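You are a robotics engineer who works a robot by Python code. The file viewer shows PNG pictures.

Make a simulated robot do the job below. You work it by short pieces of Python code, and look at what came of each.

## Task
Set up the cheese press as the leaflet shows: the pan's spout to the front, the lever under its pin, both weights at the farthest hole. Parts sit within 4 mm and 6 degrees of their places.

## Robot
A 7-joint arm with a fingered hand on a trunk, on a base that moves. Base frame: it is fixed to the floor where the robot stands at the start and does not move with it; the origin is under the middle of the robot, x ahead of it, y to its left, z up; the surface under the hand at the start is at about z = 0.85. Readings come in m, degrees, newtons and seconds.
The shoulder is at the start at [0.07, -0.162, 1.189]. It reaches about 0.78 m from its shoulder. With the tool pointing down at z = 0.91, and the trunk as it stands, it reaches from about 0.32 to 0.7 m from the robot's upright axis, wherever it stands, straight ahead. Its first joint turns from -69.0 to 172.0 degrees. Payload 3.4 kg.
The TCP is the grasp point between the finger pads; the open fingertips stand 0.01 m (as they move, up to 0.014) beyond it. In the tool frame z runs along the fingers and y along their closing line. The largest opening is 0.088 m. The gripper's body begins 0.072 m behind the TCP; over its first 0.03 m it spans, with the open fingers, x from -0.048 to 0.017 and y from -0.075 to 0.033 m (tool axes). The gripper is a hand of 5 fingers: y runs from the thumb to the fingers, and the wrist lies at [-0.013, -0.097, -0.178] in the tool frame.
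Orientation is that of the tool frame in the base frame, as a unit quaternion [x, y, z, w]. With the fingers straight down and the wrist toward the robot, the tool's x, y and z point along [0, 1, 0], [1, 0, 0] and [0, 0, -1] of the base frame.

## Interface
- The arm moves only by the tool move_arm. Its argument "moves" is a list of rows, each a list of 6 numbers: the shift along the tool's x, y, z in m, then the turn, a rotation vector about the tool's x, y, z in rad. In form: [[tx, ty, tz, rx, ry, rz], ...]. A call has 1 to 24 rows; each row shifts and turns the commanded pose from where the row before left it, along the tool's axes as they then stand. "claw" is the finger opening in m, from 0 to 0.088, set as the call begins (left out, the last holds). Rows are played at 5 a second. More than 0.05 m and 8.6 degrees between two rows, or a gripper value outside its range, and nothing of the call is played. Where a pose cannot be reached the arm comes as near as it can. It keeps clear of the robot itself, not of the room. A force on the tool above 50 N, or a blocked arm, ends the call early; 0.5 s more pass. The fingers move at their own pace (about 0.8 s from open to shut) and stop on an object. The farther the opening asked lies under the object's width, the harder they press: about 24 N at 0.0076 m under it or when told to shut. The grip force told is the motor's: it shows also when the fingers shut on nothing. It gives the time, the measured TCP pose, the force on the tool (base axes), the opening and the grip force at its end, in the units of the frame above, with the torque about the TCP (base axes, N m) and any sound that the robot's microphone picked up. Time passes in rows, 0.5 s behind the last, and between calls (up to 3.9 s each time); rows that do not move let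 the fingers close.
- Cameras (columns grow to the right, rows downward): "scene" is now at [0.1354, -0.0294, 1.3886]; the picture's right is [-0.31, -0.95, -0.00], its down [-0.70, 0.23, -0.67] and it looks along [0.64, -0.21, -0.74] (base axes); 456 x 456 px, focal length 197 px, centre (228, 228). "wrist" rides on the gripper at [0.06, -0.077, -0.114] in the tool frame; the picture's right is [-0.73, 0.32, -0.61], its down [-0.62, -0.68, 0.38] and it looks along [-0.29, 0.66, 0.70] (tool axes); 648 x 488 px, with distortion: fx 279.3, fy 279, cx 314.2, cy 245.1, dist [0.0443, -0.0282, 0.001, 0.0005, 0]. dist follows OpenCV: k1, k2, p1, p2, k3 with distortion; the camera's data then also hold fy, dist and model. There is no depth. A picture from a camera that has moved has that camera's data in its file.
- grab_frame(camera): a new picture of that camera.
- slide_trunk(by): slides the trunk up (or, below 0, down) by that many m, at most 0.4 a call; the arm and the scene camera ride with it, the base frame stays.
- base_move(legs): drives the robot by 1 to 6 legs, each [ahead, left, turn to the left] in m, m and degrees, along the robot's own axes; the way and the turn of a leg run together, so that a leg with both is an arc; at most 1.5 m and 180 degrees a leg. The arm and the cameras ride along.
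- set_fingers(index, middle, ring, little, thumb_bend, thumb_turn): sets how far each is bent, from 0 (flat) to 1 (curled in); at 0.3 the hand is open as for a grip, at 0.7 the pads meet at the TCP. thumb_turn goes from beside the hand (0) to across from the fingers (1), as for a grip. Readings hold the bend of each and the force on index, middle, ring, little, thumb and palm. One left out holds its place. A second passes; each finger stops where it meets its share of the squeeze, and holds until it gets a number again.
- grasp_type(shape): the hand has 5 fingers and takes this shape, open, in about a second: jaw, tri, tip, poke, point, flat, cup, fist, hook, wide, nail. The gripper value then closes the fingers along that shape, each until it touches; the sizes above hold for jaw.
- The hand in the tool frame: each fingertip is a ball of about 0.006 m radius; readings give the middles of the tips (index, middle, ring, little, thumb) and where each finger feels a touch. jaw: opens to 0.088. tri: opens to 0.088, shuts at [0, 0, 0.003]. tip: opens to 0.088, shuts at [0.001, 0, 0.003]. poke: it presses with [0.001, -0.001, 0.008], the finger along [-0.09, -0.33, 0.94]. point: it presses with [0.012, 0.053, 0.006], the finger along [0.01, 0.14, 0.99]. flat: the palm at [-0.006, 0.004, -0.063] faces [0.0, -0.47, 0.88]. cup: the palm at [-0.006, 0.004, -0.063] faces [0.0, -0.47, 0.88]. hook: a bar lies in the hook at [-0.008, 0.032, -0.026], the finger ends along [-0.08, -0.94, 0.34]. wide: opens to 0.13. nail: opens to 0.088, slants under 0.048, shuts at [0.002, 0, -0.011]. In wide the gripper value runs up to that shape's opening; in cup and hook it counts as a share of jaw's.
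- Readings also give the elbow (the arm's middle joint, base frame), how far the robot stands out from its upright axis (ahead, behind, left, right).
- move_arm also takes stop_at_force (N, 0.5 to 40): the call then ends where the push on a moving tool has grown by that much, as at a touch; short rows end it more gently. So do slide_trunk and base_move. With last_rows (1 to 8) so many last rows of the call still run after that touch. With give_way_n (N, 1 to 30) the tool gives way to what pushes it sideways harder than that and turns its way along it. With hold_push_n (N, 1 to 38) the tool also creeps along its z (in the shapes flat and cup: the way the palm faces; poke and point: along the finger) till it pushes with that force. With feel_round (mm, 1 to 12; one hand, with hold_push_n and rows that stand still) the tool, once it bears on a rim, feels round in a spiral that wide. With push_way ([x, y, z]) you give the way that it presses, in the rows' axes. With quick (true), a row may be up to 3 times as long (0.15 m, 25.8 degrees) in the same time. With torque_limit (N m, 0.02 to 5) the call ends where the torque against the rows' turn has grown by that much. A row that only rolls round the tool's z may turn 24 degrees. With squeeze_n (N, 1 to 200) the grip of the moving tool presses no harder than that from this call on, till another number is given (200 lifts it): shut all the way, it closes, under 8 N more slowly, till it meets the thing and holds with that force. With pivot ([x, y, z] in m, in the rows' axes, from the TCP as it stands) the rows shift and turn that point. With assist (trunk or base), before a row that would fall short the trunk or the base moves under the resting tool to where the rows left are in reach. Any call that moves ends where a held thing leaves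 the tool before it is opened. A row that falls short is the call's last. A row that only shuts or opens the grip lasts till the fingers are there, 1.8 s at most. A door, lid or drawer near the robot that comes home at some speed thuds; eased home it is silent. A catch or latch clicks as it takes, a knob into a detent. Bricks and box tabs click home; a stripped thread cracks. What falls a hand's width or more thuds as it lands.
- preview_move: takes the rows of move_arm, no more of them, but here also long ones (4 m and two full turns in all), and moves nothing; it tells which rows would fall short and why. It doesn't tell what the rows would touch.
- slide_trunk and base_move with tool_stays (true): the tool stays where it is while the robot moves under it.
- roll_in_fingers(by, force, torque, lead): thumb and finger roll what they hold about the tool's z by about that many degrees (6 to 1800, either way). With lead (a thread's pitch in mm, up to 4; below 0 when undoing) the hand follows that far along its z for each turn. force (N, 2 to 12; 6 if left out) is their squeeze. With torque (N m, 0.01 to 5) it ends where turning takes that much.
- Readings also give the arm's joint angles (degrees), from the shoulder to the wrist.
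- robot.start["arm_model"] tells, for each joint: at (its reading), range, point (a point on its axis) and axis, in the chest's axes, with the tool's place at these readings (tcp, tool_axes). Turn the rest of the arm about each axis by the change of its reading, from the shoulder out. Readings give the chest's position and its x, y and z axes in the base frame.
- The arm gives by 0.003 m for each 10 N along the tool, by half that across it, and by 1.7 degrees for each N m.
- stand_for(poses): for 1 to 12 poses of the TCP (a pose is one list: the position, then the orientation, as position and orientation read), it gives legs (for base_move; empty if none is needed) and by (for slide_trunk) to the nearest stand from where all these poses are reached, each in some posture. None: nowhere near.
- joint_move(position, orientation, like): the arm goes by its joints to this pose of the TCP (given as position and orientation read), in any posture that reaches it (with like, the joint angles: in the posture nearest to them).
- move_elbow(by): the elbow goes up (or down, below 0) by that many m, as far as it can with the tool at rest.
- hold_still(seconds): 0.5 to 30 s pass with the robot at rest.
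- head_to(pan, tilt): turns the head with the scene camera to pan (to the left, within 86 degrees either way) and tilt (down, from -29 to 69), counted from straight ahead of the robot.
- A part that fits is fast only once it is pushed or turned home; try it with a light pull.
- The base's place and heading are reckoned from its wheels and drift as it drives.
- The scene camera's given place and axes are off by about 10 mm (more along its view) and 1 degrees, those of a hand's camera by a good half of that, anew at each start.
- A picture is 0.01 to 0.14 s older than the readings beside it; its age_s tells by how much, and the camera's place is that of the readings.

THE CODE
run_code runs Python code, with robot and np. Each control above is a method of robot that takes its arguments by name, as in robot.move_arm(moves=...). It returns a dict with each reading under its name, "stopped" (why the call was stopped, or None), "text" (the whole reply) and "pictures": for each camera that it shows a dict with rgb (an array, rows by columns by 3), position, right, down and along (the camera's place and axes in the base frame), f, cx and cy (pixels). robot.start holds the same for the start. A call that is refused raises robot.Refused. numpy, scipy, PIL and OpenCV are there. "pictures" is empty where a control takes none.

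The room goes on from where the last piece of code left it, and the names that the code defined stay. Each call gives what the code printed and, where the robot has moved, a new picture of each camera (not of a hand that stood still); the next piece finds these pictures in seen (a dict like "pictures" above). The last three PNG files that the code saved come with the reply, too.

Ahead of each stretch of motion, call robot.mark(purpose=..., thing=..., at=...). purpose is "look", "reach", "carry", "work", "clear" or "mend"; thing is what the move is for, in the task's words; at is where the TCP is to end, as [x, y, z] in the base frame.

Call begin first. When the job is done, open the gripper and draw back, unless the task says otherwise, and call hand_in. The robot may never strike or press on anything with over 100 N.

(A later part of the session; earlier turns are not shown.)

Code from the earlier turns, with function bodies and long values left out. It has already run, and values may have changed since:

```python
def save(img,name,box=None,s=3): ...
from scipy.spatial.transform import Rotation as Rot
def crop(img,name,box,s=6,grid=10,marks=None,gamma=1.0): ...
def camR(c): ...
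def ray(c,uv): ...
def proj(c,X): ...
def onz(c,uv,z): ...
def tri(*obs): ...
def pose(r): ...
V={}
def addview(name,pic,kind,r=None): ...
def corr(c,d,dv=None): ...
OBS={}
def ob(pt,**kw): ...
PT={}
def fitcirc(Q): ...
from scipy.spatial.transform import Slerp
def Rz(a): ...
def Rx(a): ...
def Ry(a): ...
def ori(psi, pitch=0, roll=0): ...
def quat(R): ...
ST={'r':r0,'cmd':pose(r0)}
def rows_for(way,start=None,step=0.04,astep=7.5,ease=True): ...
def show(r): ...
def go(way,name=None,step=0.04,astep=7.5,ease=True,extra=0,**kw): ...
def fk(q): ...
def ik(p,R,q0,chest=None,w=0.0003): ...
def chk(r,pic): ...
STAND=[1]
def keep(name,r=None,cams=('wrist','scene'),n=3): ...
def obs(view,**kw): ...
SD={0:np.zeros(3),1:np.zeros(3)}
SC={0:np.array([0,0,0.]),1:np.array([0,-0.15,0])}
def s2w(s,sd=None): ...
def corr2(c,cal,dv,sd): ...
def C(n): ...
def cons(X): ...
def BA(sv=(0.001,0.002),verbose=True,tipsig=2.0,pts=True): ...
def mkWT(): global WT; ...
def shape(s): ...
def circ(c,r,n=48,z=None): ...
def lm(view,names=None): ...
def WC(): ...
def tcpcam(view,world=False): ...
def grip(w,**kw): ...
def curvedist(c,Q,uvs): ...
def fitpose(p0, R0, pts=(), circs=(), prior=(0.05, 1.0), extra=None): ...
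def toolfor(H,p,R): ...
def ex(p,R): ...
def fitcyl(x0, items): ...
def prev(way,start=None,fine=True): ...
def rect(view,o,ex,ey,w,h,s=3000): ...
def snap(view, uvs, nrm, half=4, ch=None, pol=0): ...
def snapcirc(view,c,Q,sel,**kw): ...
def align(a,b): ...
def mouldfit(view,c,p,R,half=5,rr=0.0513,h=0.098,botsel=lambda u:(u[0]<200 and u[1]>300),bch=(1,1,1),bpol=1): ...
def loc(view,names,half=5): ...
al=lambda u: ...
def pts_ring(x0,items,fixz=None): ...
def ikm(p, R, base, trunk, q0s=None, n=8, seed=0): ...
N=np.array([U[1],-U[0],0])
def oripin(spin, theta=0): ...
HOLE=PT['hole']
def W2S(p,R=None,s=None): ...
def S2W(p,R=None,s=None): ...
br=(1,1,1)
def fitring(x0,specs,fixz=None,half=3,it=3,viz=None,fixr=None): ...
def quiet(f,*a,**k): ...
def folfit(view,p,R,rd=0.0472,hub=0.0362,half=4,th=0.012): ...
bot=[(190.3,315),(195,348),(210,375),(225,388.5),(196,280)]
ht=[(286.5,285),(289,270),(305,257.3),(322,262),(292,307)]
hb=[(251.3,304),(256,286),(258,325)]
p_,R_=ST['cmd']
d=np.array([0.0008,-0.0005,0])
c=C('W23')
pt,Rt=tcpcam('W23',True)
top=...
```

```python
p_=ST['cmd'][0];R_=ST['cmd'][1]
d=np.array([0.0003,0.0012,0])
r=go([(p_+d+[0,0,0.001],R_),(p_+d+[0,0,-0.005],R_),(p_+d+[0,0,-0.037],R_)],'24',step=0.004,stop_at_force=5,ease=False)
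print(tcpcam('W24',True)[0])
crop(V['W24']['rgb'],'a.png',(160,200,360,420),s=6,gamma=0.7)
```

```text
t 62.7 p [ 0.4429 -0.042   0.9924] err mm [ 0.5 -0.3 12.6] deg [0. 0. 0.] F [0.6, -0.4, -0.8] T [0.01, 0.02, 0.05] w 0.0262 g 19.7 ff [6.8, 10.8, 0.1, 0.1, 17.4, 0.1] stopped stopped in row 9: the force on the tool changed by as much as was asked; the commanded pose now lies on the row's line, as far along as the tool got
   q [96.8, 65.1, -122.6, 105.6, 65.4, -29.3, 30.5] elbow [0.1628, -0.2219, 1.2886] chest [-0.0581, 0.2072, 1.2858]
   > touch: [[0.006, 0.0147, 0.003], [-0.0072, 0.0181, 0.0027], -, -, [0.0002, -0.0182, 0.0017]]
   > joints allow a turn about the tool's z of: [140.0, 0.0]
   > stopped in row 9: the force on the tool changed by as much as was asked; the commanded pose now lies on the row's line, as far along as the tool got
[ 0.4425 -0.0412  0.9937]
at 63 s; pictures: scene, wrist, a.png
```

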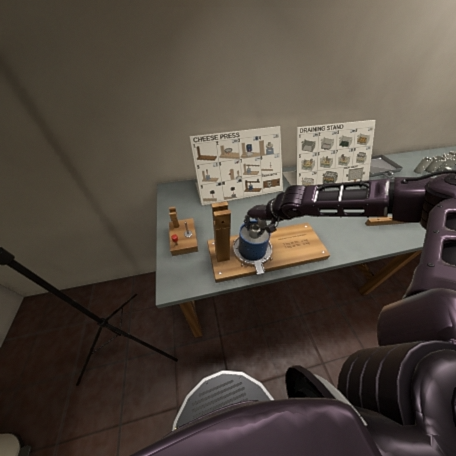

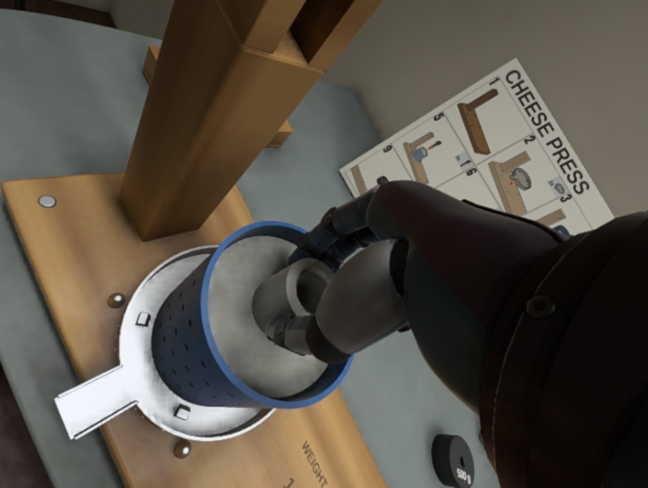

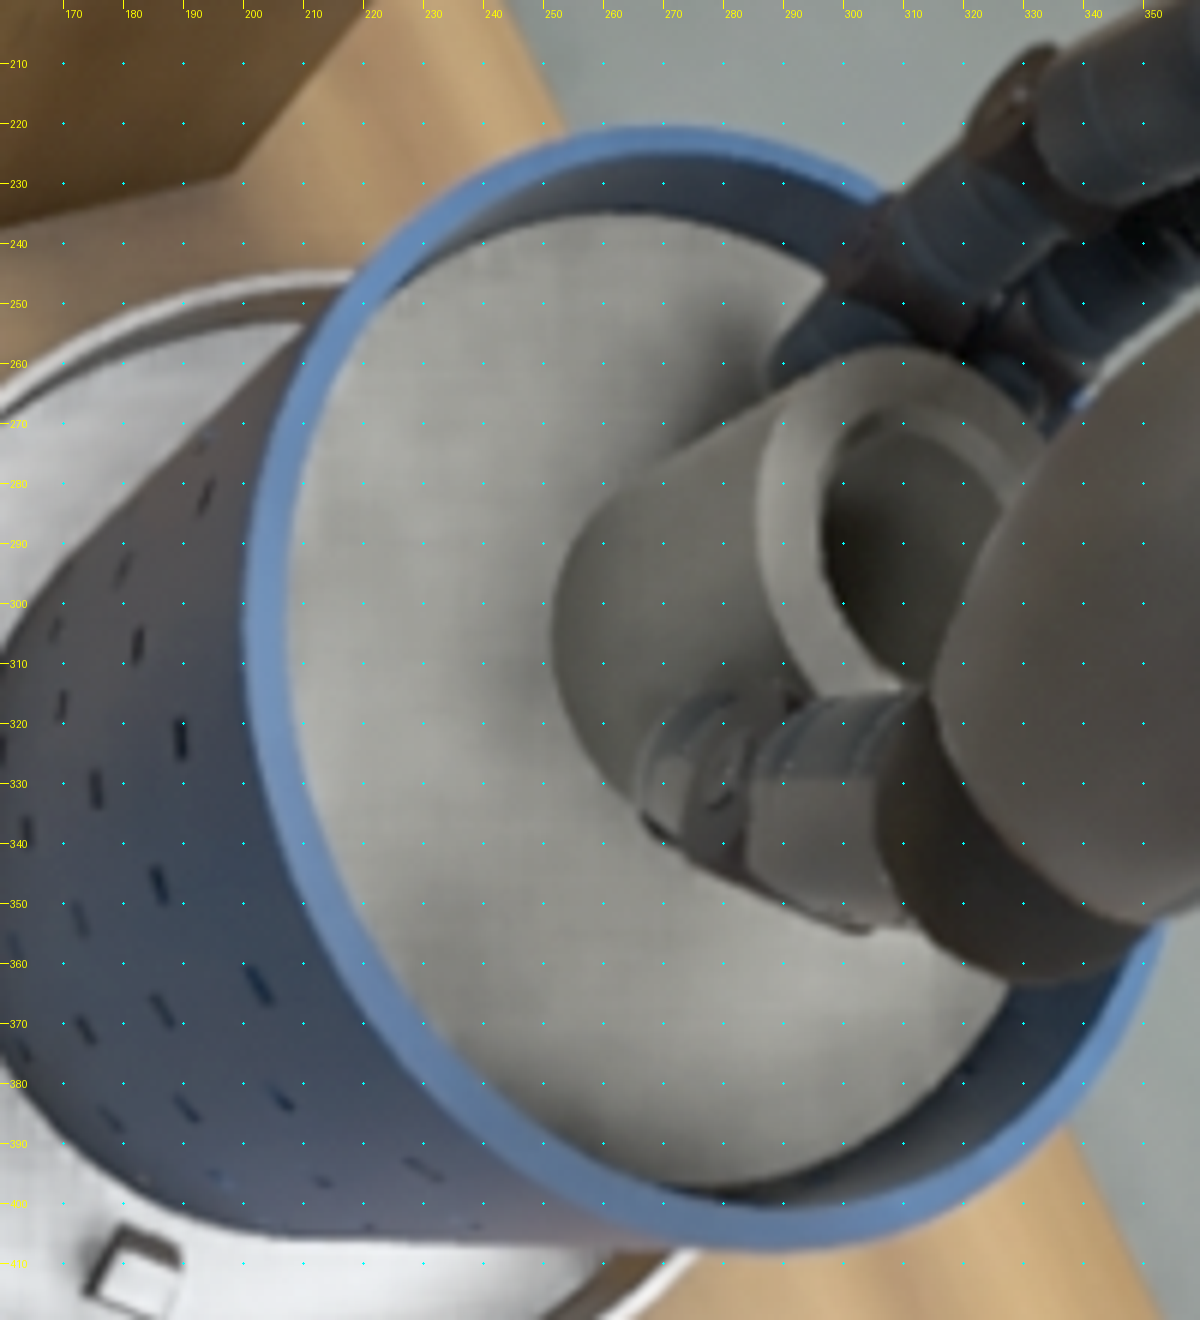

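```python
def handsph(w=0.05,tri=True):
    t=w/2+0.006;S=[]
    def seg(a,b,r,n=4):
        for s in np.linspace(0,1,n):S.append([*(np.array(a)*(1-s)+np.array(b)*s),r])
    for x in ((0.007,-0.007) if tri else (0.006,-0.009,-0.023,-0.036)):
        dz=-0.014 if x<-0.03 else 0
        pip=(x*1.3,max(t+0.004,0.028),-0.035+dz);seg((x,t,0.003+dz),pip,0.008);seg(pip,(x*1.3,0.02,-0.07),0.01)
    if tri: seg((-0.03,-0.006,-0.048),(-0.035,0.02,-0.045),0.012)
    seg((0,-t,0.002),(0,-max(t,0.022),-0.025),0.009,3);seg((0,-max(t,0.022),-0.025),(0,-0.03,-0.065),0.014)
    for x in(-0.033,0.002): seg((x,0.018,-0.087),(x,-0.06,-0.087),0.016,5)
    seg((-0.013,-0.05,-0.115),(-0.013,-0.097,-0.178),0.04);seg((-0.013,-0.097,-0.178),(-0.013,-0.115,-0.215),0.045,2)
    S.append([0.064,-0.085,-0.122,0.028]);seg((0.064,-0.085,-0.122),(0,-0.08,-0.15),0.015)
    return np.array(S)
def sdbox(P,c,h,yaw):
    q=np.abs((P-np.array(c))@Rz(yaw))-np.array(h);return np.linalg.norm(np.maximum(q,0),axis=1)+np.minimum(q.max(1),0)
def sdcyl(P,c,r,z0,z1):
    q=np.c_[np.linalg.norm(P[:,:2]-np.array(c)[:2],axis=1)-r,np.abs(P[:,2]-(z0+z1)/2)-(z1-z0)/2];return np.linalg.norm(np.maximum(q,0),axis=1)+np.minimum(q.max(1),0)
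pc_=np.mean([PT[k] for k in('postFL','postFR','postBR','postBL')],0);POSTC=pc_.copy()
OBST={'table':lambda P:sdbox(P,(0.62,-0.6,0.83),(0.33,0.9,0.0215),-5.9),'board':lambda P:sdbox(P,(0.436,-0.103,0.866),(0.083,0.214,0.014),-5.9),
'post':lambda P:sdbox(P,(POSTC[0],POSTC[1],0.997),(0.0237,0.0222,0.117),-5.9),'mould':lambda P:sdcyl(P,(0.443,-0.0437),0.052,0.88,0.984),
'block':lambda P:sdbox(P,(0.602,0.187,0.868),(0.078,0.05,0.018),-5.9),'pin':lambda P:sdcyl(P,PT['pintop'],0.012,0.88,0.934),'peg':lambda P:sdcyl(P,PT['pegtop'],0.004,0.88,0.957),
'pusher':lambda P:sdcyl(P,(0.647,0.202),0.022,0.88,0.973),'leaflet':lambda P:sdbox(P,(0.87,-0.15,0.98),(0.11,0.215,0.135),-4)}
def clear(way,start,w=0.05,tri=True,skip=(),extra=None,n=8):
    H=handsph(w,tri);H=H if extra is None else np.r_[H,extra];best={}
    pts=[start]+list(way)
    for i in range(len(pts)-1):
        sl=Slerp([0,1],Rot.from_matrix(np.array([pts[i][1],pts[i+1][1]])))
        for s in np.linspace(0,1,n):
            p=np.array(pts[i][0])*(1-s)+np.array(pts[i+1][0])*s;P_=H[:,:3]@sl(s).as_matrix().T+p
            for k,f in OBST.items():
                if k in skip: continue
                d=f(P_)-H[:,3];j=d.argmin()
                if k not in best or d[j]<best[k][0]: best[k]=(round(float(d[j]),3),round(i+float(s),1),H[j,:3].round(3).tolist())
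    print({k:v for k,v in best.items() if v[0]<0.04})
def Ws(way): return [W2S(p,R) for p,R in way]
p_,R_=S2W(*ST['cmd'])
fk_c=np.array([0.6475,0.2018,0.973]);Rpu=ori(-6.5)
way=[(p_+[0,0,0.03],R_),([0.475,-0.04,1.075],ori(20)),([0.56,0.03,1.09],ori(10)),([0.625,0.16,1.06],ori(0)),(fk_c+[0,0,0.035],Rpu)]
clear(way+[(fk_c-[0,0,0.02],Rpu)],(p_,R_),0.06)
prev(Ws(way+[(fk_c-[0,0,0.02],Rpu),(fk_c+[0,0,0.04],Rpu),([0.57,0.04,1.15],ori(-6)),([0.443,-0.0437,1.14],ori(-6)),([0.443,-0.0437,1.07],ori(-6))]))
```

```text
{'post': (0.035, 2.9, [0.0, -0.036, -0.025]), 'mould': (-0.003, 0.0, [0.0, -0.036, 0.002]), 'peg': (0.033, 5.9, [0.0, -0.036, 0.002]), 'pusher': (0.0, 6.0, [0.0, -0.036, -0.025])}
19 rows: would fall short: row 9 (row 9: the arm is stretched; short by 0.013 m and 0.0 degrees; another posture of the arm reaches the last pose; with assist the robot looks for a place from which the rows are in reach)
at 63 s; pictures: scene, wrist
```

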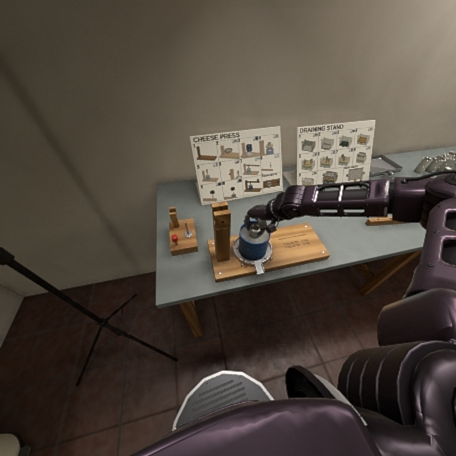

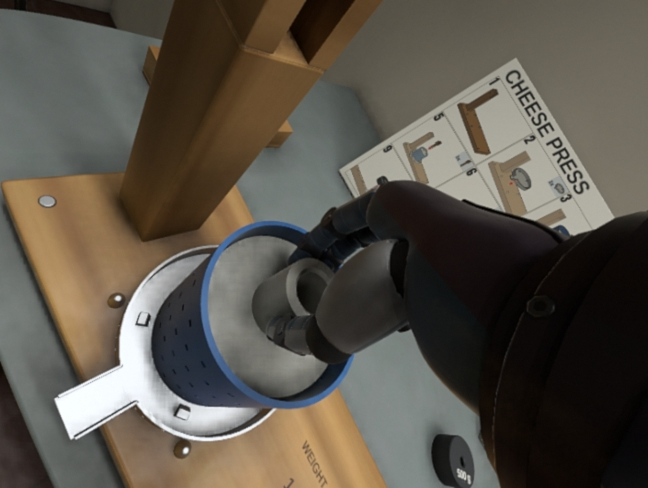

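```python
poses={'pushPick':(fk_c-[0,0,0.02],Rpu),'pushPlace':([0.4425,-0.0436,1.07],ori(-6)),'pushOver':([0.4425,-0.0436,1.14],ori(-6)),'pinPick':([0.554,0.216,0.922],ori(20)),
'pin0pre':(HOLE-N*0.08,oripin(0)),'pin30pre':(HOLE-N*0.08,oripin(30)),'pin60pre':(HOLE-N*0.08,oripin(60)),'pin90pre':(HOLE-N*0.08,oripin(90)),'pin60':(HOLE-N*0.015,oripin(60)),'pin90':(HOLE-N*0.015,oripin(90))}
for base in [(-0.02,0.212,0),(-0.03,0.27,0),(-0.02,0.3,0)]:
  for tr in (0.1,0.17):
    print(base,tr,{k:float(ikm(p,R,base,tr)[0]) for k,(p,R) in poses.items()})
print(ikm(*poses['pushPick'],(-0.03,0.27,0),0.1),ikm(*poses['pin60pre'],(-0.03,0.27,0),0.1),ikm(*poses['pin90pre'],(-0.03,0.27,0),0.1),ikm(*poses['pin30pre'],(-0.03,0.27,0),0.1),sep='\n')
```

```text
(-0.02, 0.212, 0) 0.1 {'pushPick': 27.5, 'pushPlace': 16.1, 'pushOver': 12.3, 'pinPick': 35.6, 'pin0pre': -1.2, 'pin30pre': 8.5, 'pin60pre': 16.8, 'pin90pre': 18.1, 'pin60': 24.2, 'pin90': 16.8}
(-0.02, 0.212, 0) 0.17 {'pushPick': 17.8, 'pushPlace': 20.4, 'pushOver': 16.1, 'pinPick': 38.8, 'pin0pre': 12.9, 'pin30pre': 23.9, 'pin60pre': 17.4, 'pin90pre': 15.1, 'pin60': 22.0, 'pin90': 16.0}
(-0.03, 0.27, 0) 0.1 {'pushPick': 31.6, 'pushPlace': 22.7, 'pushOver': 14.5, 'pinPick': 39.7, 'pin0pre': 4.1, 'pin30pre': 12.9, 'pin60pre': 15.9, 'pin90pre': 17.6, 'pin60': 19.0, 'pin90': 17.1}
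(-0.03, 0.27, 0) 0.17 {'pushPick': 26.2, 'pushPlace': 29.7, 'pushOver': 22.7, 'pinPick': 42.4, 'pin0pre': 17.3, 'pin30pre': 23.4, 'pin60pre': 15.0, 'pin90pre': 16.7, 'pin60': 19.8, 'pin90': 17.4}
(-0.02, 0.3, 0) 0.1 {'pushPick': 32.0, 'pushPlace': 24.0, 'pushOver': 15.0, 'pinPick': 38.0, 'pin0pre': 6.2, 'pin30pre': 14.7, 'pin60pre': 18.8, 'pin90pre': 22.0, 'pin60': 17.0, 'pin90': 19.6}
(-0.02, 0.3, 0) 0.17 {'pushPick': 35.2, 'pushPlace': 31.1, 'pushOver': 24.0, 'pinPick': 46.3, 'pin0pre': 19.2, 'pin30pre': 21.4, 'pin60pre': 14.7, 'pin90pre': 17.2, 'pin60': 19.0, 'pin90': 15.6}
(np.float64(31.6), array([ 76.,  12., -99.,  49.,  54., -49.,  62.]), array([ 0.3675, -0.2014,  1.212 ]))
(np.float64(15.9), array([ -11.,   60.,  -46.,  125., -112.,  -65.,  100.]), array([ 0.0556, -0.4213,  1.118 ]))
(np.float64(17.6), array([-20.,  39., -30., 121.,  62.,  63., -55.]), array([ 0.0066, -0.3482,  1.0485]))
(np.float64(12.9), array([   9.,   76.,  -70.,  131., -102.,  -60.,   74.]), array([ 0.0955, -0.4564,  1.1918]))
at 63 s; pictures: none, as the robot has not moved
```

```python
robot.mark(purpose='clear',thing='follower',at=[0.485,-0.045,1.085])
r=grip(0.052)
w1=[(p_+[0,0,0.03],R_),([0.455,-0.045,1.06],ori(21)),([0.485,-0.045,1.09],ori(15))]
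clear(w1+[([0.518,0.015,1.09],ori(15)),([0.6,0.12,1.075],ori(2)),(fk_c+[0,0,0.035],Rpu)],(p_,R_),0.06,skip=('mould',))
r=go(Ws(w1),'25',claw=0.06)
crop(V['W25']['rgb'],'a.png',(60,220,320,488),s=5,gamma=0.8,marks=lm('W25'))
crop(V['W25']['rgb'],'b.png',(0,0,400,280),s=3.6,gamma=0.8,marks=lm('W25'))
```

```text
t 64.3 p [ 0.4437 -0.0429  0.9913] err mm [ 0.8 -0.9 -1.1] deg [0. 0. 0.] F [0.1, -0.6, 0.0] T [0.01, -0.01, 0.0] w 0.0522 g 0.0 ff [0.1, 0.0, 0.0, 0.1, 0.0, 0.0] stopped None
   q [96.8, 65.2, -122.6, 105.5, 65.4, -29.2, 30.4] elbow [0.1637, -0.2207, 1.2892] chest [-0.0582, 0.2072, 1.2859]
   > mean force: [0.01, -0.02, 0.12]
   > joints allow a turn about the tool's z of: [140.0, 0.0]
   tips [[0.0085, 0.032, 0.0033], [-0.0081, 0.032, 0.0032], [-0.0213, -0.0053, -0.0486], [-0.0311, -0.0059, -0.054], [-0.0007, -0.0338, 0.0013]] [0.46, 0.46, 0.96, 0.98, 0.47, 1.0]
{'post': (0.016, 4.1, [0.0, -0.036, -0.025]), 'pusher': (0.027, 6.0, [0.0, -0.036, 0.002])}
t 65.4 p [ 0.4836 -0.0437  1.0902] err mm [-2.2  2.   0.2] deg [0.2 0.4 0.3] F [-0.1, -0.5, 0.6] T [0.02, -0.01, 0.0] w 0.0597 g 0.0 ff [0.0, 0.0, 0.0, 0.1, 0.0, 0.0] stopped None
   q [109.5, 61.8, -119.1, 102.5, 77.6, -43.6, 32.2] elbow [0.175, -0.2109, 1.3253] chest [-0.0577, 0.2075, 1.2834]
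   > joints allow a turn about the tool's z of: [110.0, -80.0]
at 65 s; pictures: scene, wrist, a.png, b.png
```

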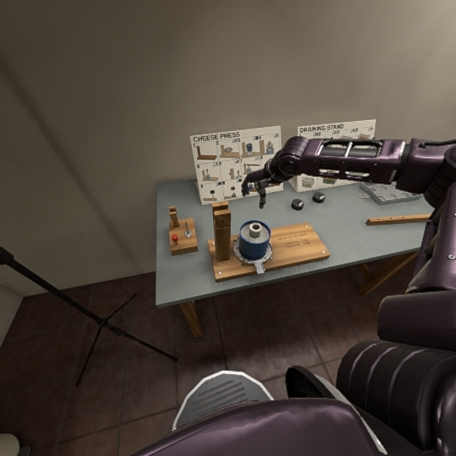

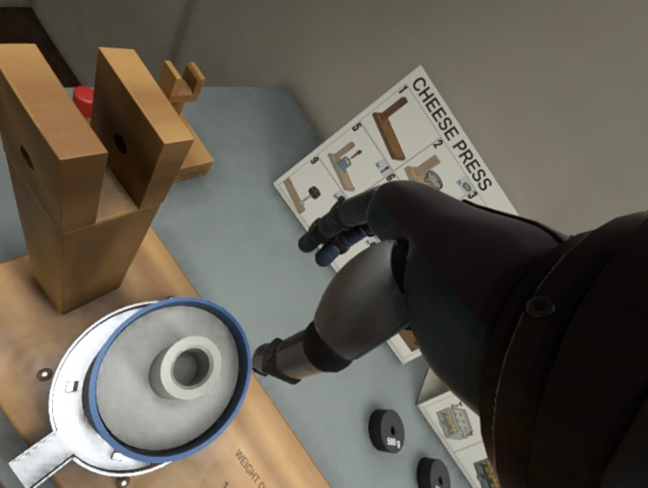

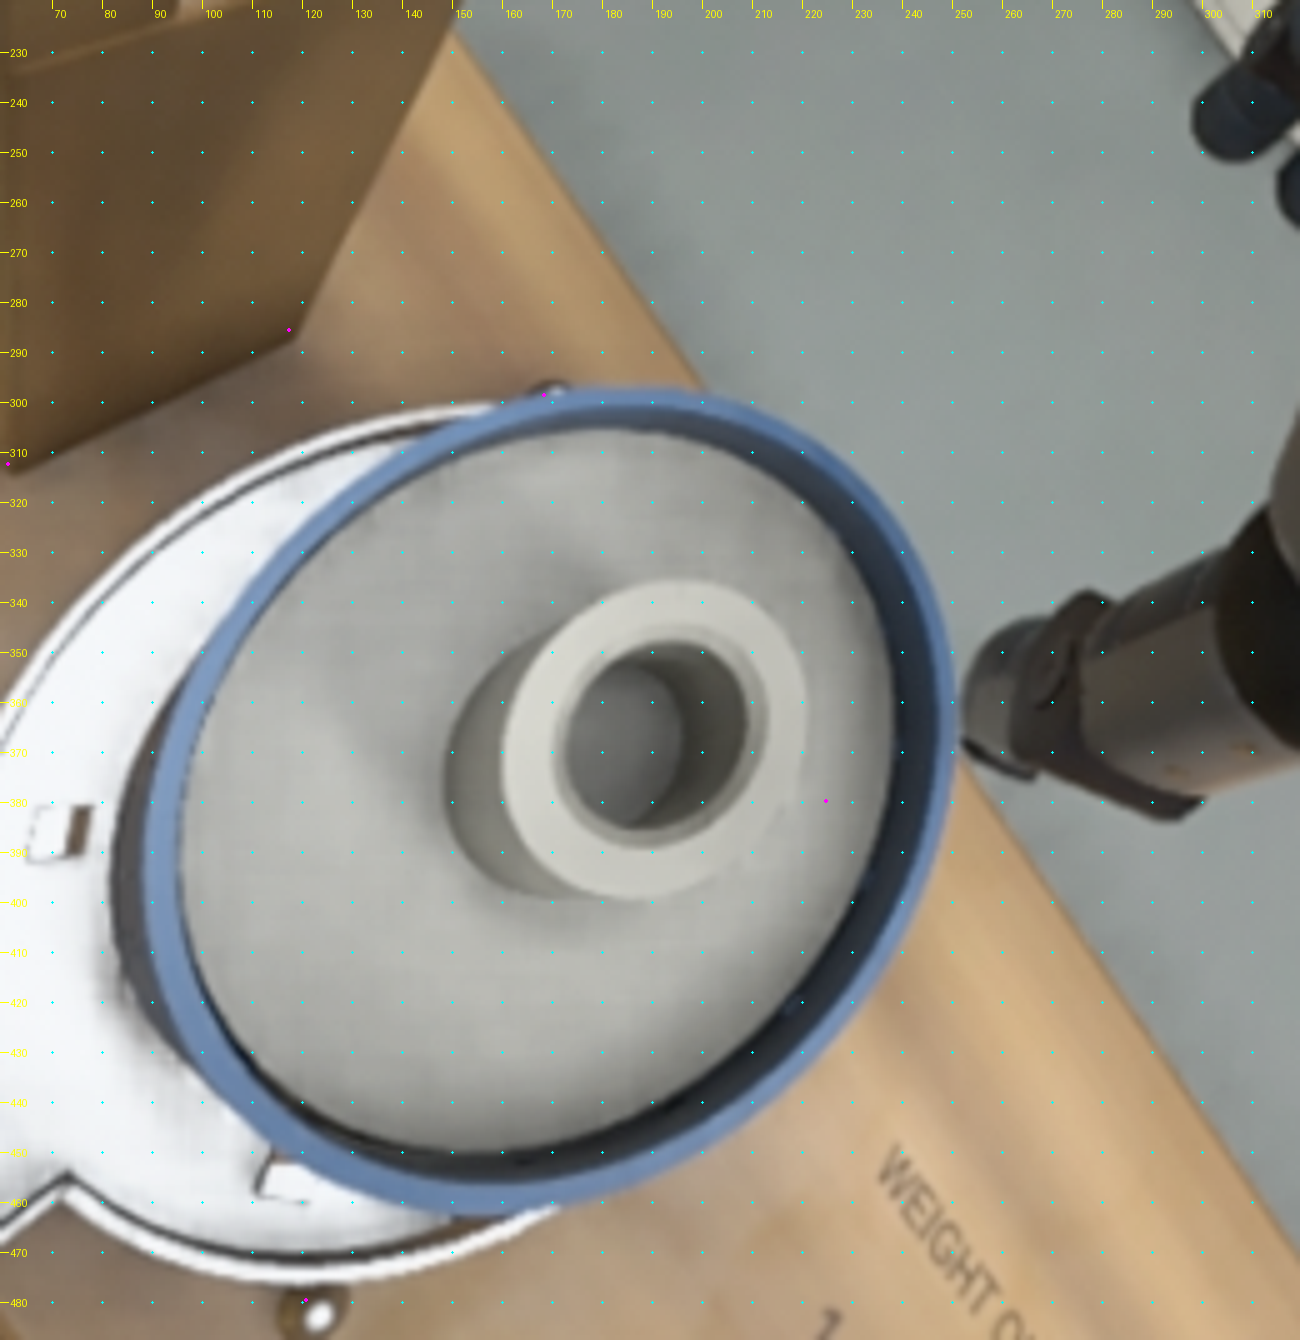

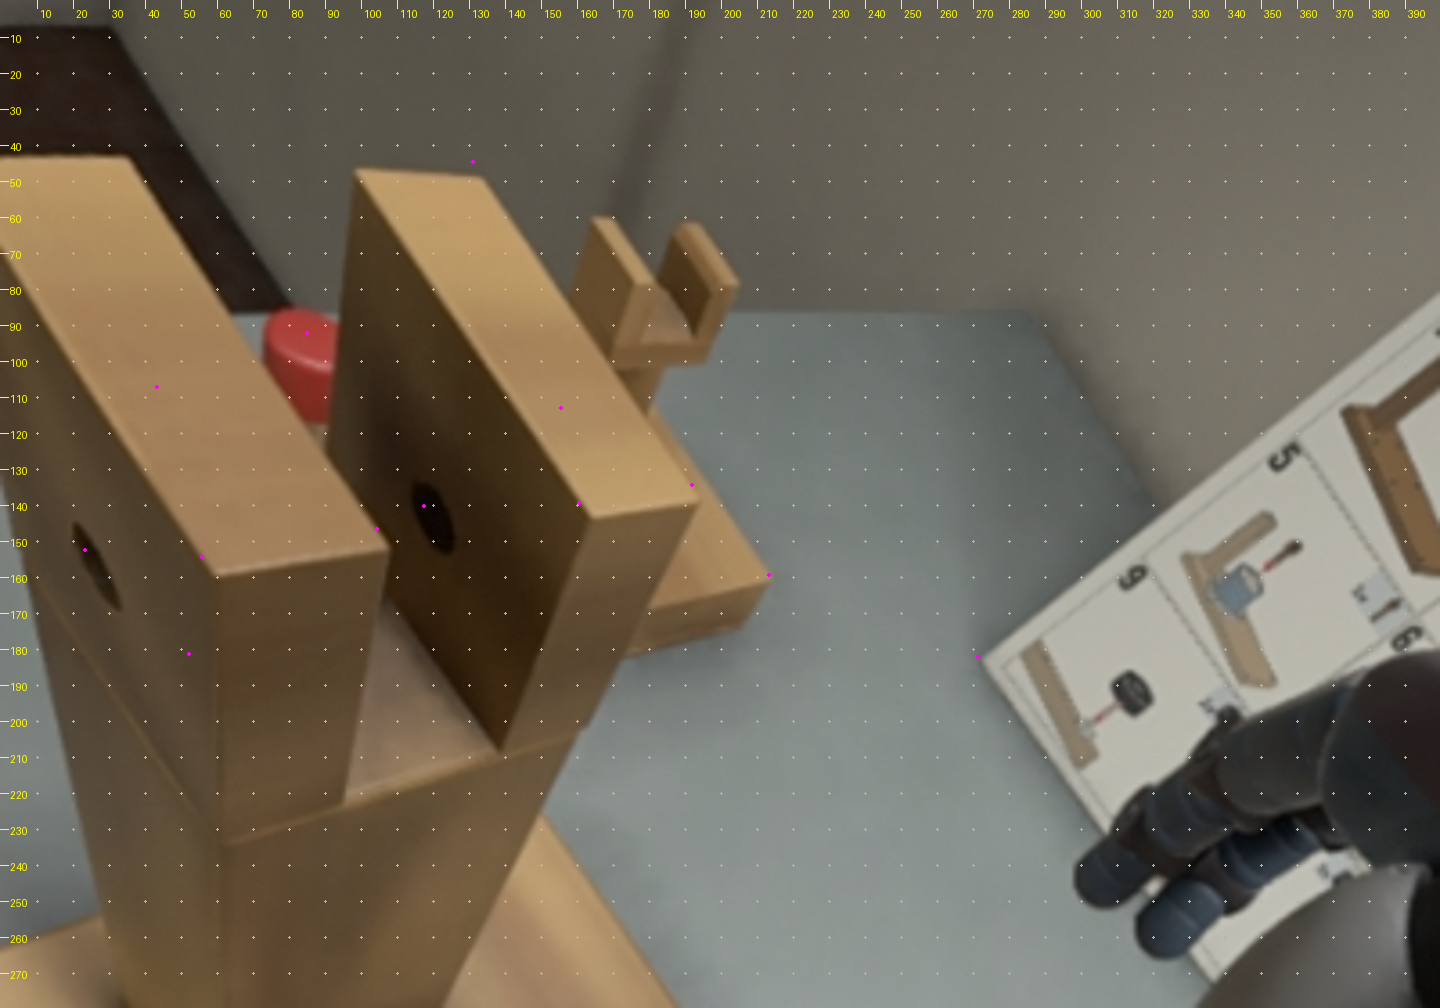

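```python
obs('W25',hole=(26.7,157),holeB=(120,143.5),postFR=(60,159.5),postFRi=(107.7,151.3),postBRi=(164,143.3),postBR=(194.3,139),postBL=(133.7,48.7),postbotFR=(62.5,314.7),postbotBR=(119,287.5),sFL=(44.5,374.5),sFR=(122.3,482),lfBL=(272.3,182.7),blkBR=(214,160.7),slotF=(95.3,222.7),slotB=(138.7,208.7),kFL=(164,59.7),kFR=(176,78.3),kBR=(205,77.7),kBRb=(195.5,100.3),w1=(391,429.5))
obs('W22',slotF=(224.3,139.3),slotB=(256.7,139.3));obs('W18',slotF=(234.7,131.3),slotB=(264,131.7))
obs('W0',kFL=(68.3,134.7),kFR=(81.7,146.5),kBR=(104.5,138),kBRb=(102,151.5));obs('W8',kFL=(350.5,170),kFR=(355,175),kBR=(368.3,187.8),kBRb=(353.5,202));obs('W20',kFL=(407.7,124.7),kFR=(421.5,146.7))
del OBS['w1']['W25']
BA(sv=(0.0013,0.002),pts=['hole','holeB','postFR','postFRi','postBRi','postBR','postFL','slotF','slotB','kFL','kFR','kBR','kBRb','pintop','pegtop'])
for z in (0.982,0.984,0.986): fitring([0.443,-0.0436,z,0.052],[('W25',lambda u:u[1]>305 and not(u[0]<110 and u[1]>350) and not (u[1]>440 and u[0]<175),(1,0,0),1)],fixz=z)
print('hub');H2=fitring([0.443,-0.0436,1.004,0.019],[('W25',al,br,-1)],fixr=0.0192,half=5)
print('disc');fitring([0.443,-0.0436,0.968,0.0477],[('W25',lambda u:u[0]>175 or u[1]>420,br,-1)],fixr=0.0477,half=5)
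print('hub multi');fitring(H2,[('W25',al,br,-1),('W24',lambda u:u[0]<297 and 272<u[1]<312,br,-1)],half=3)
print('hub on table');fitring([0.4394,0.1946,0.9,0.019],[('W20',lambda u:u[0]>270 and u[1]<335,br,1),('W16',lambda u:u[1]<45 or u[1]>62,br,-1),('W18',lambda u:u[1]<97 or u[1]>118,br,-1)],half=3)
```

```text
S0 33 rms 0.21 dv [ 0.2  0.7  0.3 -0.4 -0.5  0.1] []
S1 33 rms 0.21 dv [ 0.1 -0.   0.4  0.5 -0.2 -0.3] []
S16 4 rms 0.13 dv [-0.1 -0.3 -0.2 -0.5  0.2 -0.4] []
S19 19 rms 0.25 dv [ 0.4 -0.1 -0.1  0.4  0.  -0.2] []
S3 7 rms 0.12 dv [ 0.  -0.1  0.   0.1 -0.5  0.1] []
S8 3 rms 0.16 dv [-0.4 -0.  -0.2 -0.1  0.6  0.1] []
S9 3 rms 0.16 dv [-0.4 -0.1 -0.2 -0.2  0.6  0.1] []
W0 26 rms 0.25 dv [ 0.5  0.1  1.3 -1.6  0.1  0.6] []
W1 15 rms 0.28 dv [-0.8 -0.2  2.1 -0.6  0.5 -1. ] []
W10 5 rms 0.18 dv [ 0.2  0.4  0.8  0.7 -0.1  0.7] []
W11 3 rms 0.18 dv [ 0.5 -0.  -1.9 -0.7  0.5 -0.2] []
W15 10 rms 0.23 dv [-0.2  0.  -0.4  0.2 -0.9  1. ] []
W16 7 rms 0.2 dv [-0.8 -1.   0.3 -0.3  0.2  0.5] []
W18 17 rms 0.2 dv [-0.5  0.5  0.8 -0.4  0.6 -0.5] []
W19 2 rms 0.21 dv [ 0.6 -0.9 -0.7  0.1 -1.  -1.1] []
W20 5 rms 0.15 dv [ 0.3 -0.5  1.2 -0.5 -0.3  0.5] []
W22 15 rms 0.16 dv [-0.9 -0.4  0.5 -0.6  0.8  1.5] []
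W23 5 rms 0.32 dv [-0.5  0.4 -0.1  0.6  0.3 -0.6] []
W25 19 rms 0.18 dv [ 0.2  1.5 -0.2  1.1  0.2  0.4] []
W3 26 rms 0.34 dv [ 0.3 -0.4  0.2  2.1  2.  -0.3] [('folltop', [0.8, 1.3])]
W4 17 rms 0.33 dv [-0.  -0.3 -0.6 -0.   0.3 -0.9] [('folltop', [0.6, 1.6])]
W8 15 rms 0.22 dv [ 0.3  1.4 -0.2 -0.7 -0.3 -0.3] []
W9 8 rms 0.22 dv [ 0.7 -0.2 -0.7 -0.4 -0.4 -0.5] []
tip S0 0 [-0.9 -0.6]; tip S0 3 [ 0.2 -0.2]; tip S0 4 [-0.3 -0.7]; tip W0 0 [-1.4 -0.4]; tip W0 1 [-1.6  0.7]; tip W0 4 [ 2.9 -5.2]; tip S3 4 [0.7 0.4]; tip S3 0 [1.  0.9]; tip W4 0 [-0.5  2.2]; tip W4 1 [-2.7  1.6]; 
{'s': array([ 0.0005,  0.0079, -0.0041, -0.0099,  0.0179,  0.0051]), 'w': array([ 0.0067, -0.0004, -0.0061, -0.0018,  0.0134, -0.0081])} {0: array([-0.0005, -0.001 , -0.0004]), 1: array([0., 0., 0.]), 2: array([-0.001 ,  0.0005,  0.0013])}
sd [0.0014 0.0013 0.0014 0.002  0.0021 0.002  0.0007 0.0007 0.0009 0.0016 0.0013 0.0014]
postFL [0.4321 0.0939 1.1134] [0.0011 0.0009 0.0008]
postFR [0.4276 0.0497 1.1132] [0.001  0.0008 0.0007]
postBR [0.4748 0.0448 1.1135] [0.001  0.0008 0.0007]
hole [0.4298 0.0718 1.0831] [0.001  0.0009 0.0008]
pegtop [0.5881 0.1666 0.9552] [0.0013 0.0012 0.0009]
pintop [0.553  0.217  0.9328] [0.0013 0.0011 0.001 ]
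postFRi [0.441  0.0483 1.1136] [0.001  0.0009 0.0008]
postBRi [0.461  0.0462 1.1134] [0.001  0.0008 0.0007]
holeB [0.4633 0.0683 1.0831] [0.001  0.0009 0.0008]
slotF [0.4413 0.0485 1.0567] [0.001  0.0009 0.001 ]
slotB [0.4615 0.0461 1.0577] [0.0011 0.0009 0.001 ]
kFL [0.6298 0.2167 0.9719] [0.0014 0.0012 0.001 ]
kFR [0.6271 0.1935 0.9716] [0.0013 0.0012 0.001 ]
kBR [0.6646 0.1896 0.9728] [0.0016 0.0014 0.0012]
kBRb [0.6648 0.1896 0.9364] [0.0016 0.0014 0.0013]
[ 0.4448 -0.0442  0.982   0.0522] [('W25', 33, np.float64(0.45))]
[ 0.4443 -0.0439  0.984   0.0518] [('W25', 33, np.float64(0.45))]
[ 0.4439 -0.0436  0.986   0.0513] [('W25', 33, np.float64(0.46))]
hub
[ 0.4457 -0.0437  1.0017  0.0192] [('W25', 60, np.float64(0.36))]
disc
[ 0.4449 -0.0432  0.9693  0.0477] [('W25', 41, np.float64(0.14))]
hub multi
[ 0.4445 -0.0429  1.0065  0.0187] [('W25', 60, np.float64(0.36)), ('W24', 10, np.float64(0.37))]
hub on table
[0.4391 0.1947 0.8997 0.019 ] [('W20', 22, np.float64(0.69)), ('W16', 44, np.float64(0.32)), ('W18', 35, np.float64(0.42))]
at 65 s; pictures: none, as the robot has not moved
```

```python
PC=np.mean([PT[k] for k in('sBL','sBR','sFL','sFR')],0);print(PC,(PT['slotF']+PT['slotB'])/2)
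for v,sel in (('W25',lambda u:(u[0]<150 and u[1]<425) or (u[1]>462 and 85<u[0]<150)),('W24',lambda u:(u[0]<210 and u[1]<350) or (u[1]>415 and 150<u[0]<255)),('W23',lambda u:(u[0]<195 and u[1]<350) or (u[1]>415 and 150<u[0]<245)),('W22',lambda u:(u[0]<190 and u[1]<355) or (u[1]>415 and 140<u[0]<235)),('W18',lambda u:(u[0]<195 and u[1]<335) or (u[1]>385 and 150<u[0]<250)),('W16',lambda u:(u[0]<210 and u[1]<350) or (u[1]>415 and 160<u[0]<255))):
    fitring([0.443,-0.0436,0.8995,0.0703],[(v,sel,(0,0,1),-1)],fixz=0.8995,half=3)
for v,sel in (('W25',lambda u:u[0]<97 and 365<u[1]<425),('W24',lambda u:u[0]<200 and u[1]>300),('W23',lambda u:u[0]<190 and u[1]>305),('W22',lambda u:u[0]<185 and u[1]>315),('W18',lambda u:u[0]<200 and u[1]>300)):
    fitring([0.443,-0.0436,0.884,0.0518],[(v,sel,br,1)],fixz=0.884,fixr=0.0518,half=3)
```

```text
[ 0.442  -0.0429  0.8833] [0.4514 0.0473 1.0572]
[ 0.4429 -0.0432  0.8995  0.0702] [('W25', 23, np.float64(0.08))]
[ 0.444  -0.0437  0.8995  0.0705] [('W24', 25, np.float64(0.13))]
[ 0.4425 -0.0433  0.8995  0.0701] [('W23', 22, np.float64(0.09))]
[ 0.4427 -0.0433  0.8995  0.0703] [('W22', 24, np.float64(0.1))]
[ 0.4428 -0.0433  0.8995  0.0703] [('W18', 26, np.float64(0.13))]
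[ 0.4422 -0.0433  0.8995  0.07  ] [('W16', 21, np.float64(0.15))]
[ 0.4441 -0.0445  0.884   0.0518] [('W25', 8, np.float64(0.23))]
[ 0.4452 -0.0445  0.884   0.0518] [('W24', 17, np.float64(0.12))]
[ 0.4437 -0.0441  0.884   0.0518] [('W23', 17, np.float64(0.18))]
[ 0.4423 -0.0437  0.884   0.0518] [('W22', 17, np.float64(0.13))]
[ 0.4424 -0.0435  0.884   0.0518] [('W18', 17, np.float64(0.21))]
at 65 s; pictures: none, as the robot has not moved
```

```python
fk_c=np.r_[((PT['kFL']+PT['kBR'])/2)[:2],0.972];print(fk_c);Rpu=ori(-5.9)
robot.mark(purpose='reach',thing='pusher',at=[fk_c[0],fk_c[1],0.957])
r=robot.base_move(legs=[[0.04,0.045,0]]);ST['r']=r;show(r);print(r['robot x, y, heading'])
STAND[0]=3;SD[3]=SD[2].copy();SC[3]=SC[2].copy()
pr,Rr_=pose(r);ST['cmd']=(pr,Rr_)
p_,R_=S2W(*ST['cmd'])
way=[([0.575,0.035,1.095],ori(8)),([0.625,0.15,1.07],ori(0)),(fk_c+[0,0,0.028],Rpu)]
clear(way,(p_,R_),0.06)
if prev(Ws(way+[(fk_c-[0,0,0.016],Rpu),(fk_c+[0,0,0.04],Rpu),([0.58,0.04,1.14],ori(-6)),([0.443,-0.0437,1.13],ori(-6)),([0.443,-0.0437,1.07],ori(-6))])):
    r=go(Ws(way),'26')
    crop(V['W26']['rgb'],'a.png',(0,180,400,488),s=3.8,gamma=0.8,marks=lm('W26'))
    crop(V['S26']['rgb'],'b.png',(130,170,330,330),s=7,marks=lm('S26'))
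```

```text
[0.6472 0.2031 0.972 ]
t 66.8 p [0.5236 0.0032 1.0894] err mm [37.8 48.9 -0.6] deg [0.  0.3 0.3] F [0.3, -0.8, -0.3] T [0.0, 0.04, 0.01] w 0.0597 g 0.1 ff [0.0, 0.0, 0.1, 0.1, 0.0, 0.0] stopped None
   q [109.5, 61.8, -119.1, 102.6, 77.3, -43.6, 32.4] elbow [0.2127, -0.1679, 1.325] chest [-0.0173, 0.2551, 1.2839]
[-0.0181, 0.253, -0.1]
{'post': (0.035, 0.3, [0.0, -0.036, -0.025]), 'pusher': (0.02, 3.0, [0.0, -0.036, 0.002])}
21 rows: every row is in reach
t 69.1 p [0.647  0.2005 0.9984] err mm [-1.2 -1.2 -1.6] deg [-0.1 -0.1  0.1] F [-0.2, -0.3, 0.2] T [0.01, 0.0, 0.01] w 0.06 g 0.1 ff [0.0, 0.0, 0.0, 0.0, 0.0, 0.0] stopped None
   q [91.0, 13.7, -117.0, 62.1, 65.5, -48.7, 72.5] elbow [0.3554, 0.0455, 1.2716] chest [-0.017, 0.2546, 1.2817]
   > joints allow a turn about the tool's z of: [50.0, -30.0]
at 69 s; pictures: scene, wrist, a.png, b.png
```

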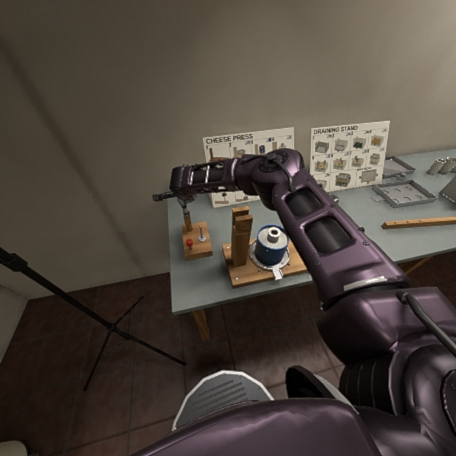

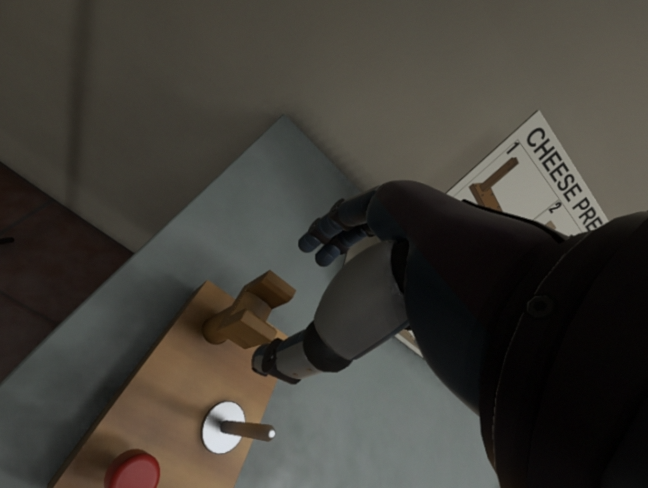

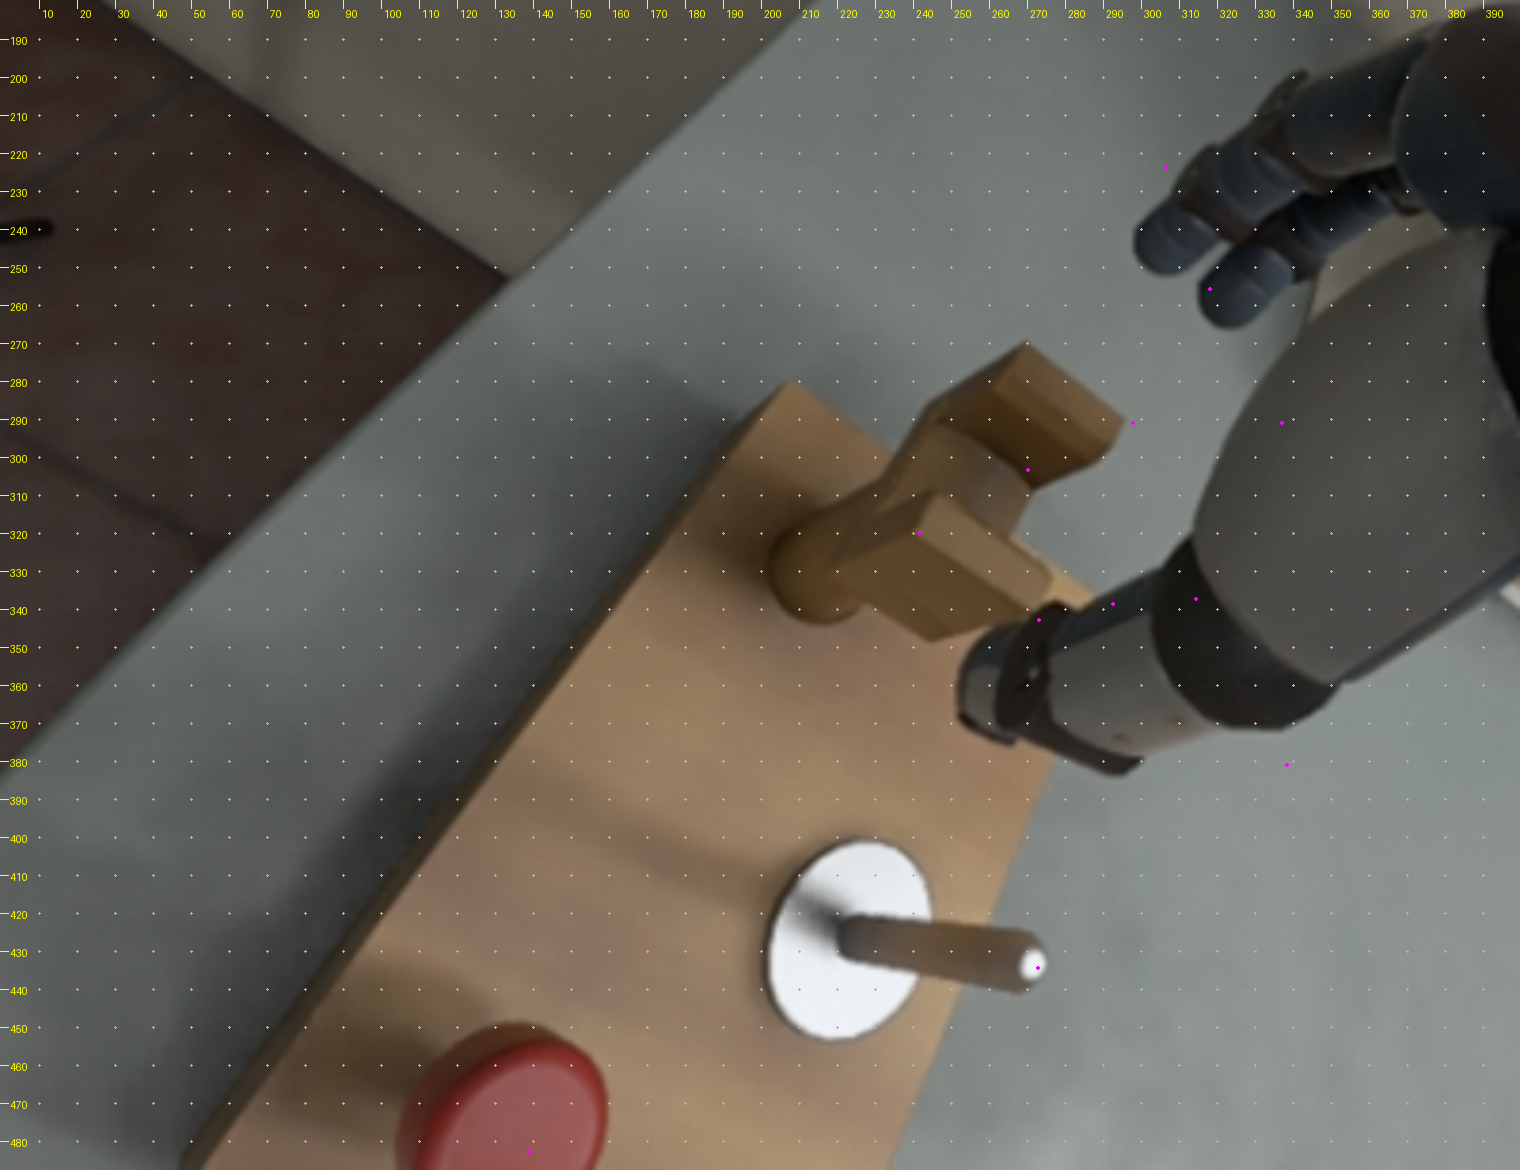

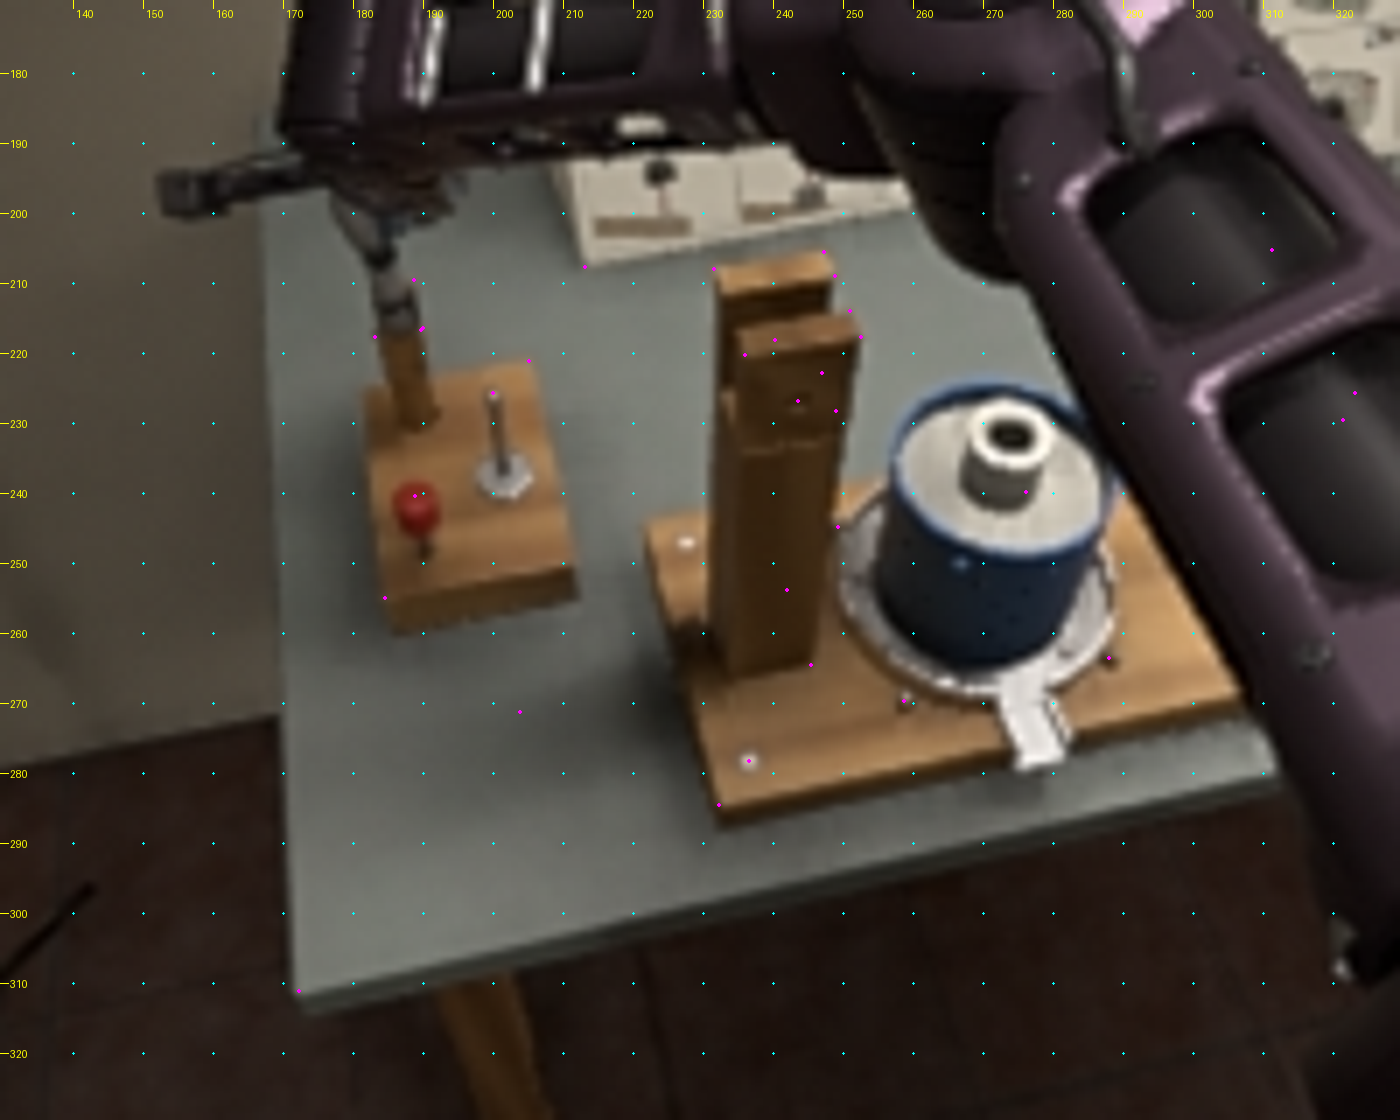

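```python
obs('W26',kFL=(240,319.5),kBR=(296,290),pegtop=(271.7,433.3),pintop=(137.5,481))
obs('S26',postFL=(235.3,220.5),postFR=(252.7,217.7),postBR=(247.7,205.3),postBL=(231.3,208),scrFL=(236.6,278.2),bFL=(232,284.7),sFL=(259,269.3),sFR=(288,263.3),pintop=(188.8,240.7),pegtop=(200,226),blkBR=(205.5,220.7),lfBL=(213,207.7),tableFL=(171.7,311.3),postbotFR=(245.7,264.5))
BA(sv=(0.0013,0.002),verbose=False);print(SD)
fk_c=np.r_[((PT['kFL']+PT['kBR'])/2)[:2],0.972];print(fk_c,tcpcam('W26',True)[0],PT['pintop'],PT['pegtop'])
pt,Rt=tcpcam('W26');ST['cmd']=(pt*0.6+pose(ST['r'])[0]*0.4,ST['cmd'][1]);print(ST['cmd'][0])
gp=fk_c-[0,0,0.015]
r=go(Ws([(gp,Rpu)]),step=0.02)
r=grip(0.0);keep('27',cams=('wrist',))
```

```text
{0: array([-0.0005, -0.001 , -0.0004]), 1: array([0., 0., 0.]), 2: array([-0.001 ,  0.0006,  0.0013]), 3: array([-0.0009,  0.0006,  0.0002])}
[0.6472 0.2033 0.972 ] [0.6454 0.2025 1.0001] [0.5531 0.2171 0.9326] [0.5881 0.1664 0.9552]
[0.6466 0.2012 0.9994]
t 70.6 p [0.6475 0.2025 0.9586] err mm [-0.6  0.   1.6] deg [-0.1 -0.1  0.1] F [-0.7, -0.1, -0.3] T [0.02, -0.01, 0.02] w 0.06 g 0.0 ff [0.0, 0.0, 0.0, 0.0, 0.0, 0.0] stopped None
   q [84.3, 10.9, -117.4, 55.2, 62.2, -44.5, 73.1] elbow [0.3564, 0.0605, 1.247] chest [-0.0176, 0.2546, 1.2904]
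   > joints allow a turn about the tool's z of: [40.0, -20.0]
t 72.6 p [0.6474 0.2027 0.9585] err mm [-0.7  0.2  1.5] deg [0.  0.  0.1] F [0.5, 0.5, -0.6] T [-0.02, -0.02, 0.01] w 0.0276 g 24.0 ff [11.4, 11.9, 0.1, 0.0, 23.1, 0.0] stopped None
   q [84.3, 10.9, -117.4, 55.2, 62.2, -44.5, 73.1] elbow [0.3564, 0.0605, 1.247] chest [-0.0176, 0.2546, 1.2904]
   > mean force: [-0.17, -0.1, 0.12]
   > touch: [[0.0076, 0.0176, 0.0034], [-0.0057, 0.0183, 0.0035], -, -, [-0.0002, -0.0201, 0.0024]]
   > joints allow a turn about the tool's z of: [40.0, -20.0]
   tips [[0.007, 0.0213, 0.0037], [-0.0061, 0.0211, 0.0037], [-0.0207, -0.0061, -0.0501], [-0.03, -0.007, -0.0549], [0.0002, -0.0235, 0.0023]] [0.56, 0.56, 0.98, 0.99, 0.55, 1.0]
at 73 s; pictures: scene, wrist
```

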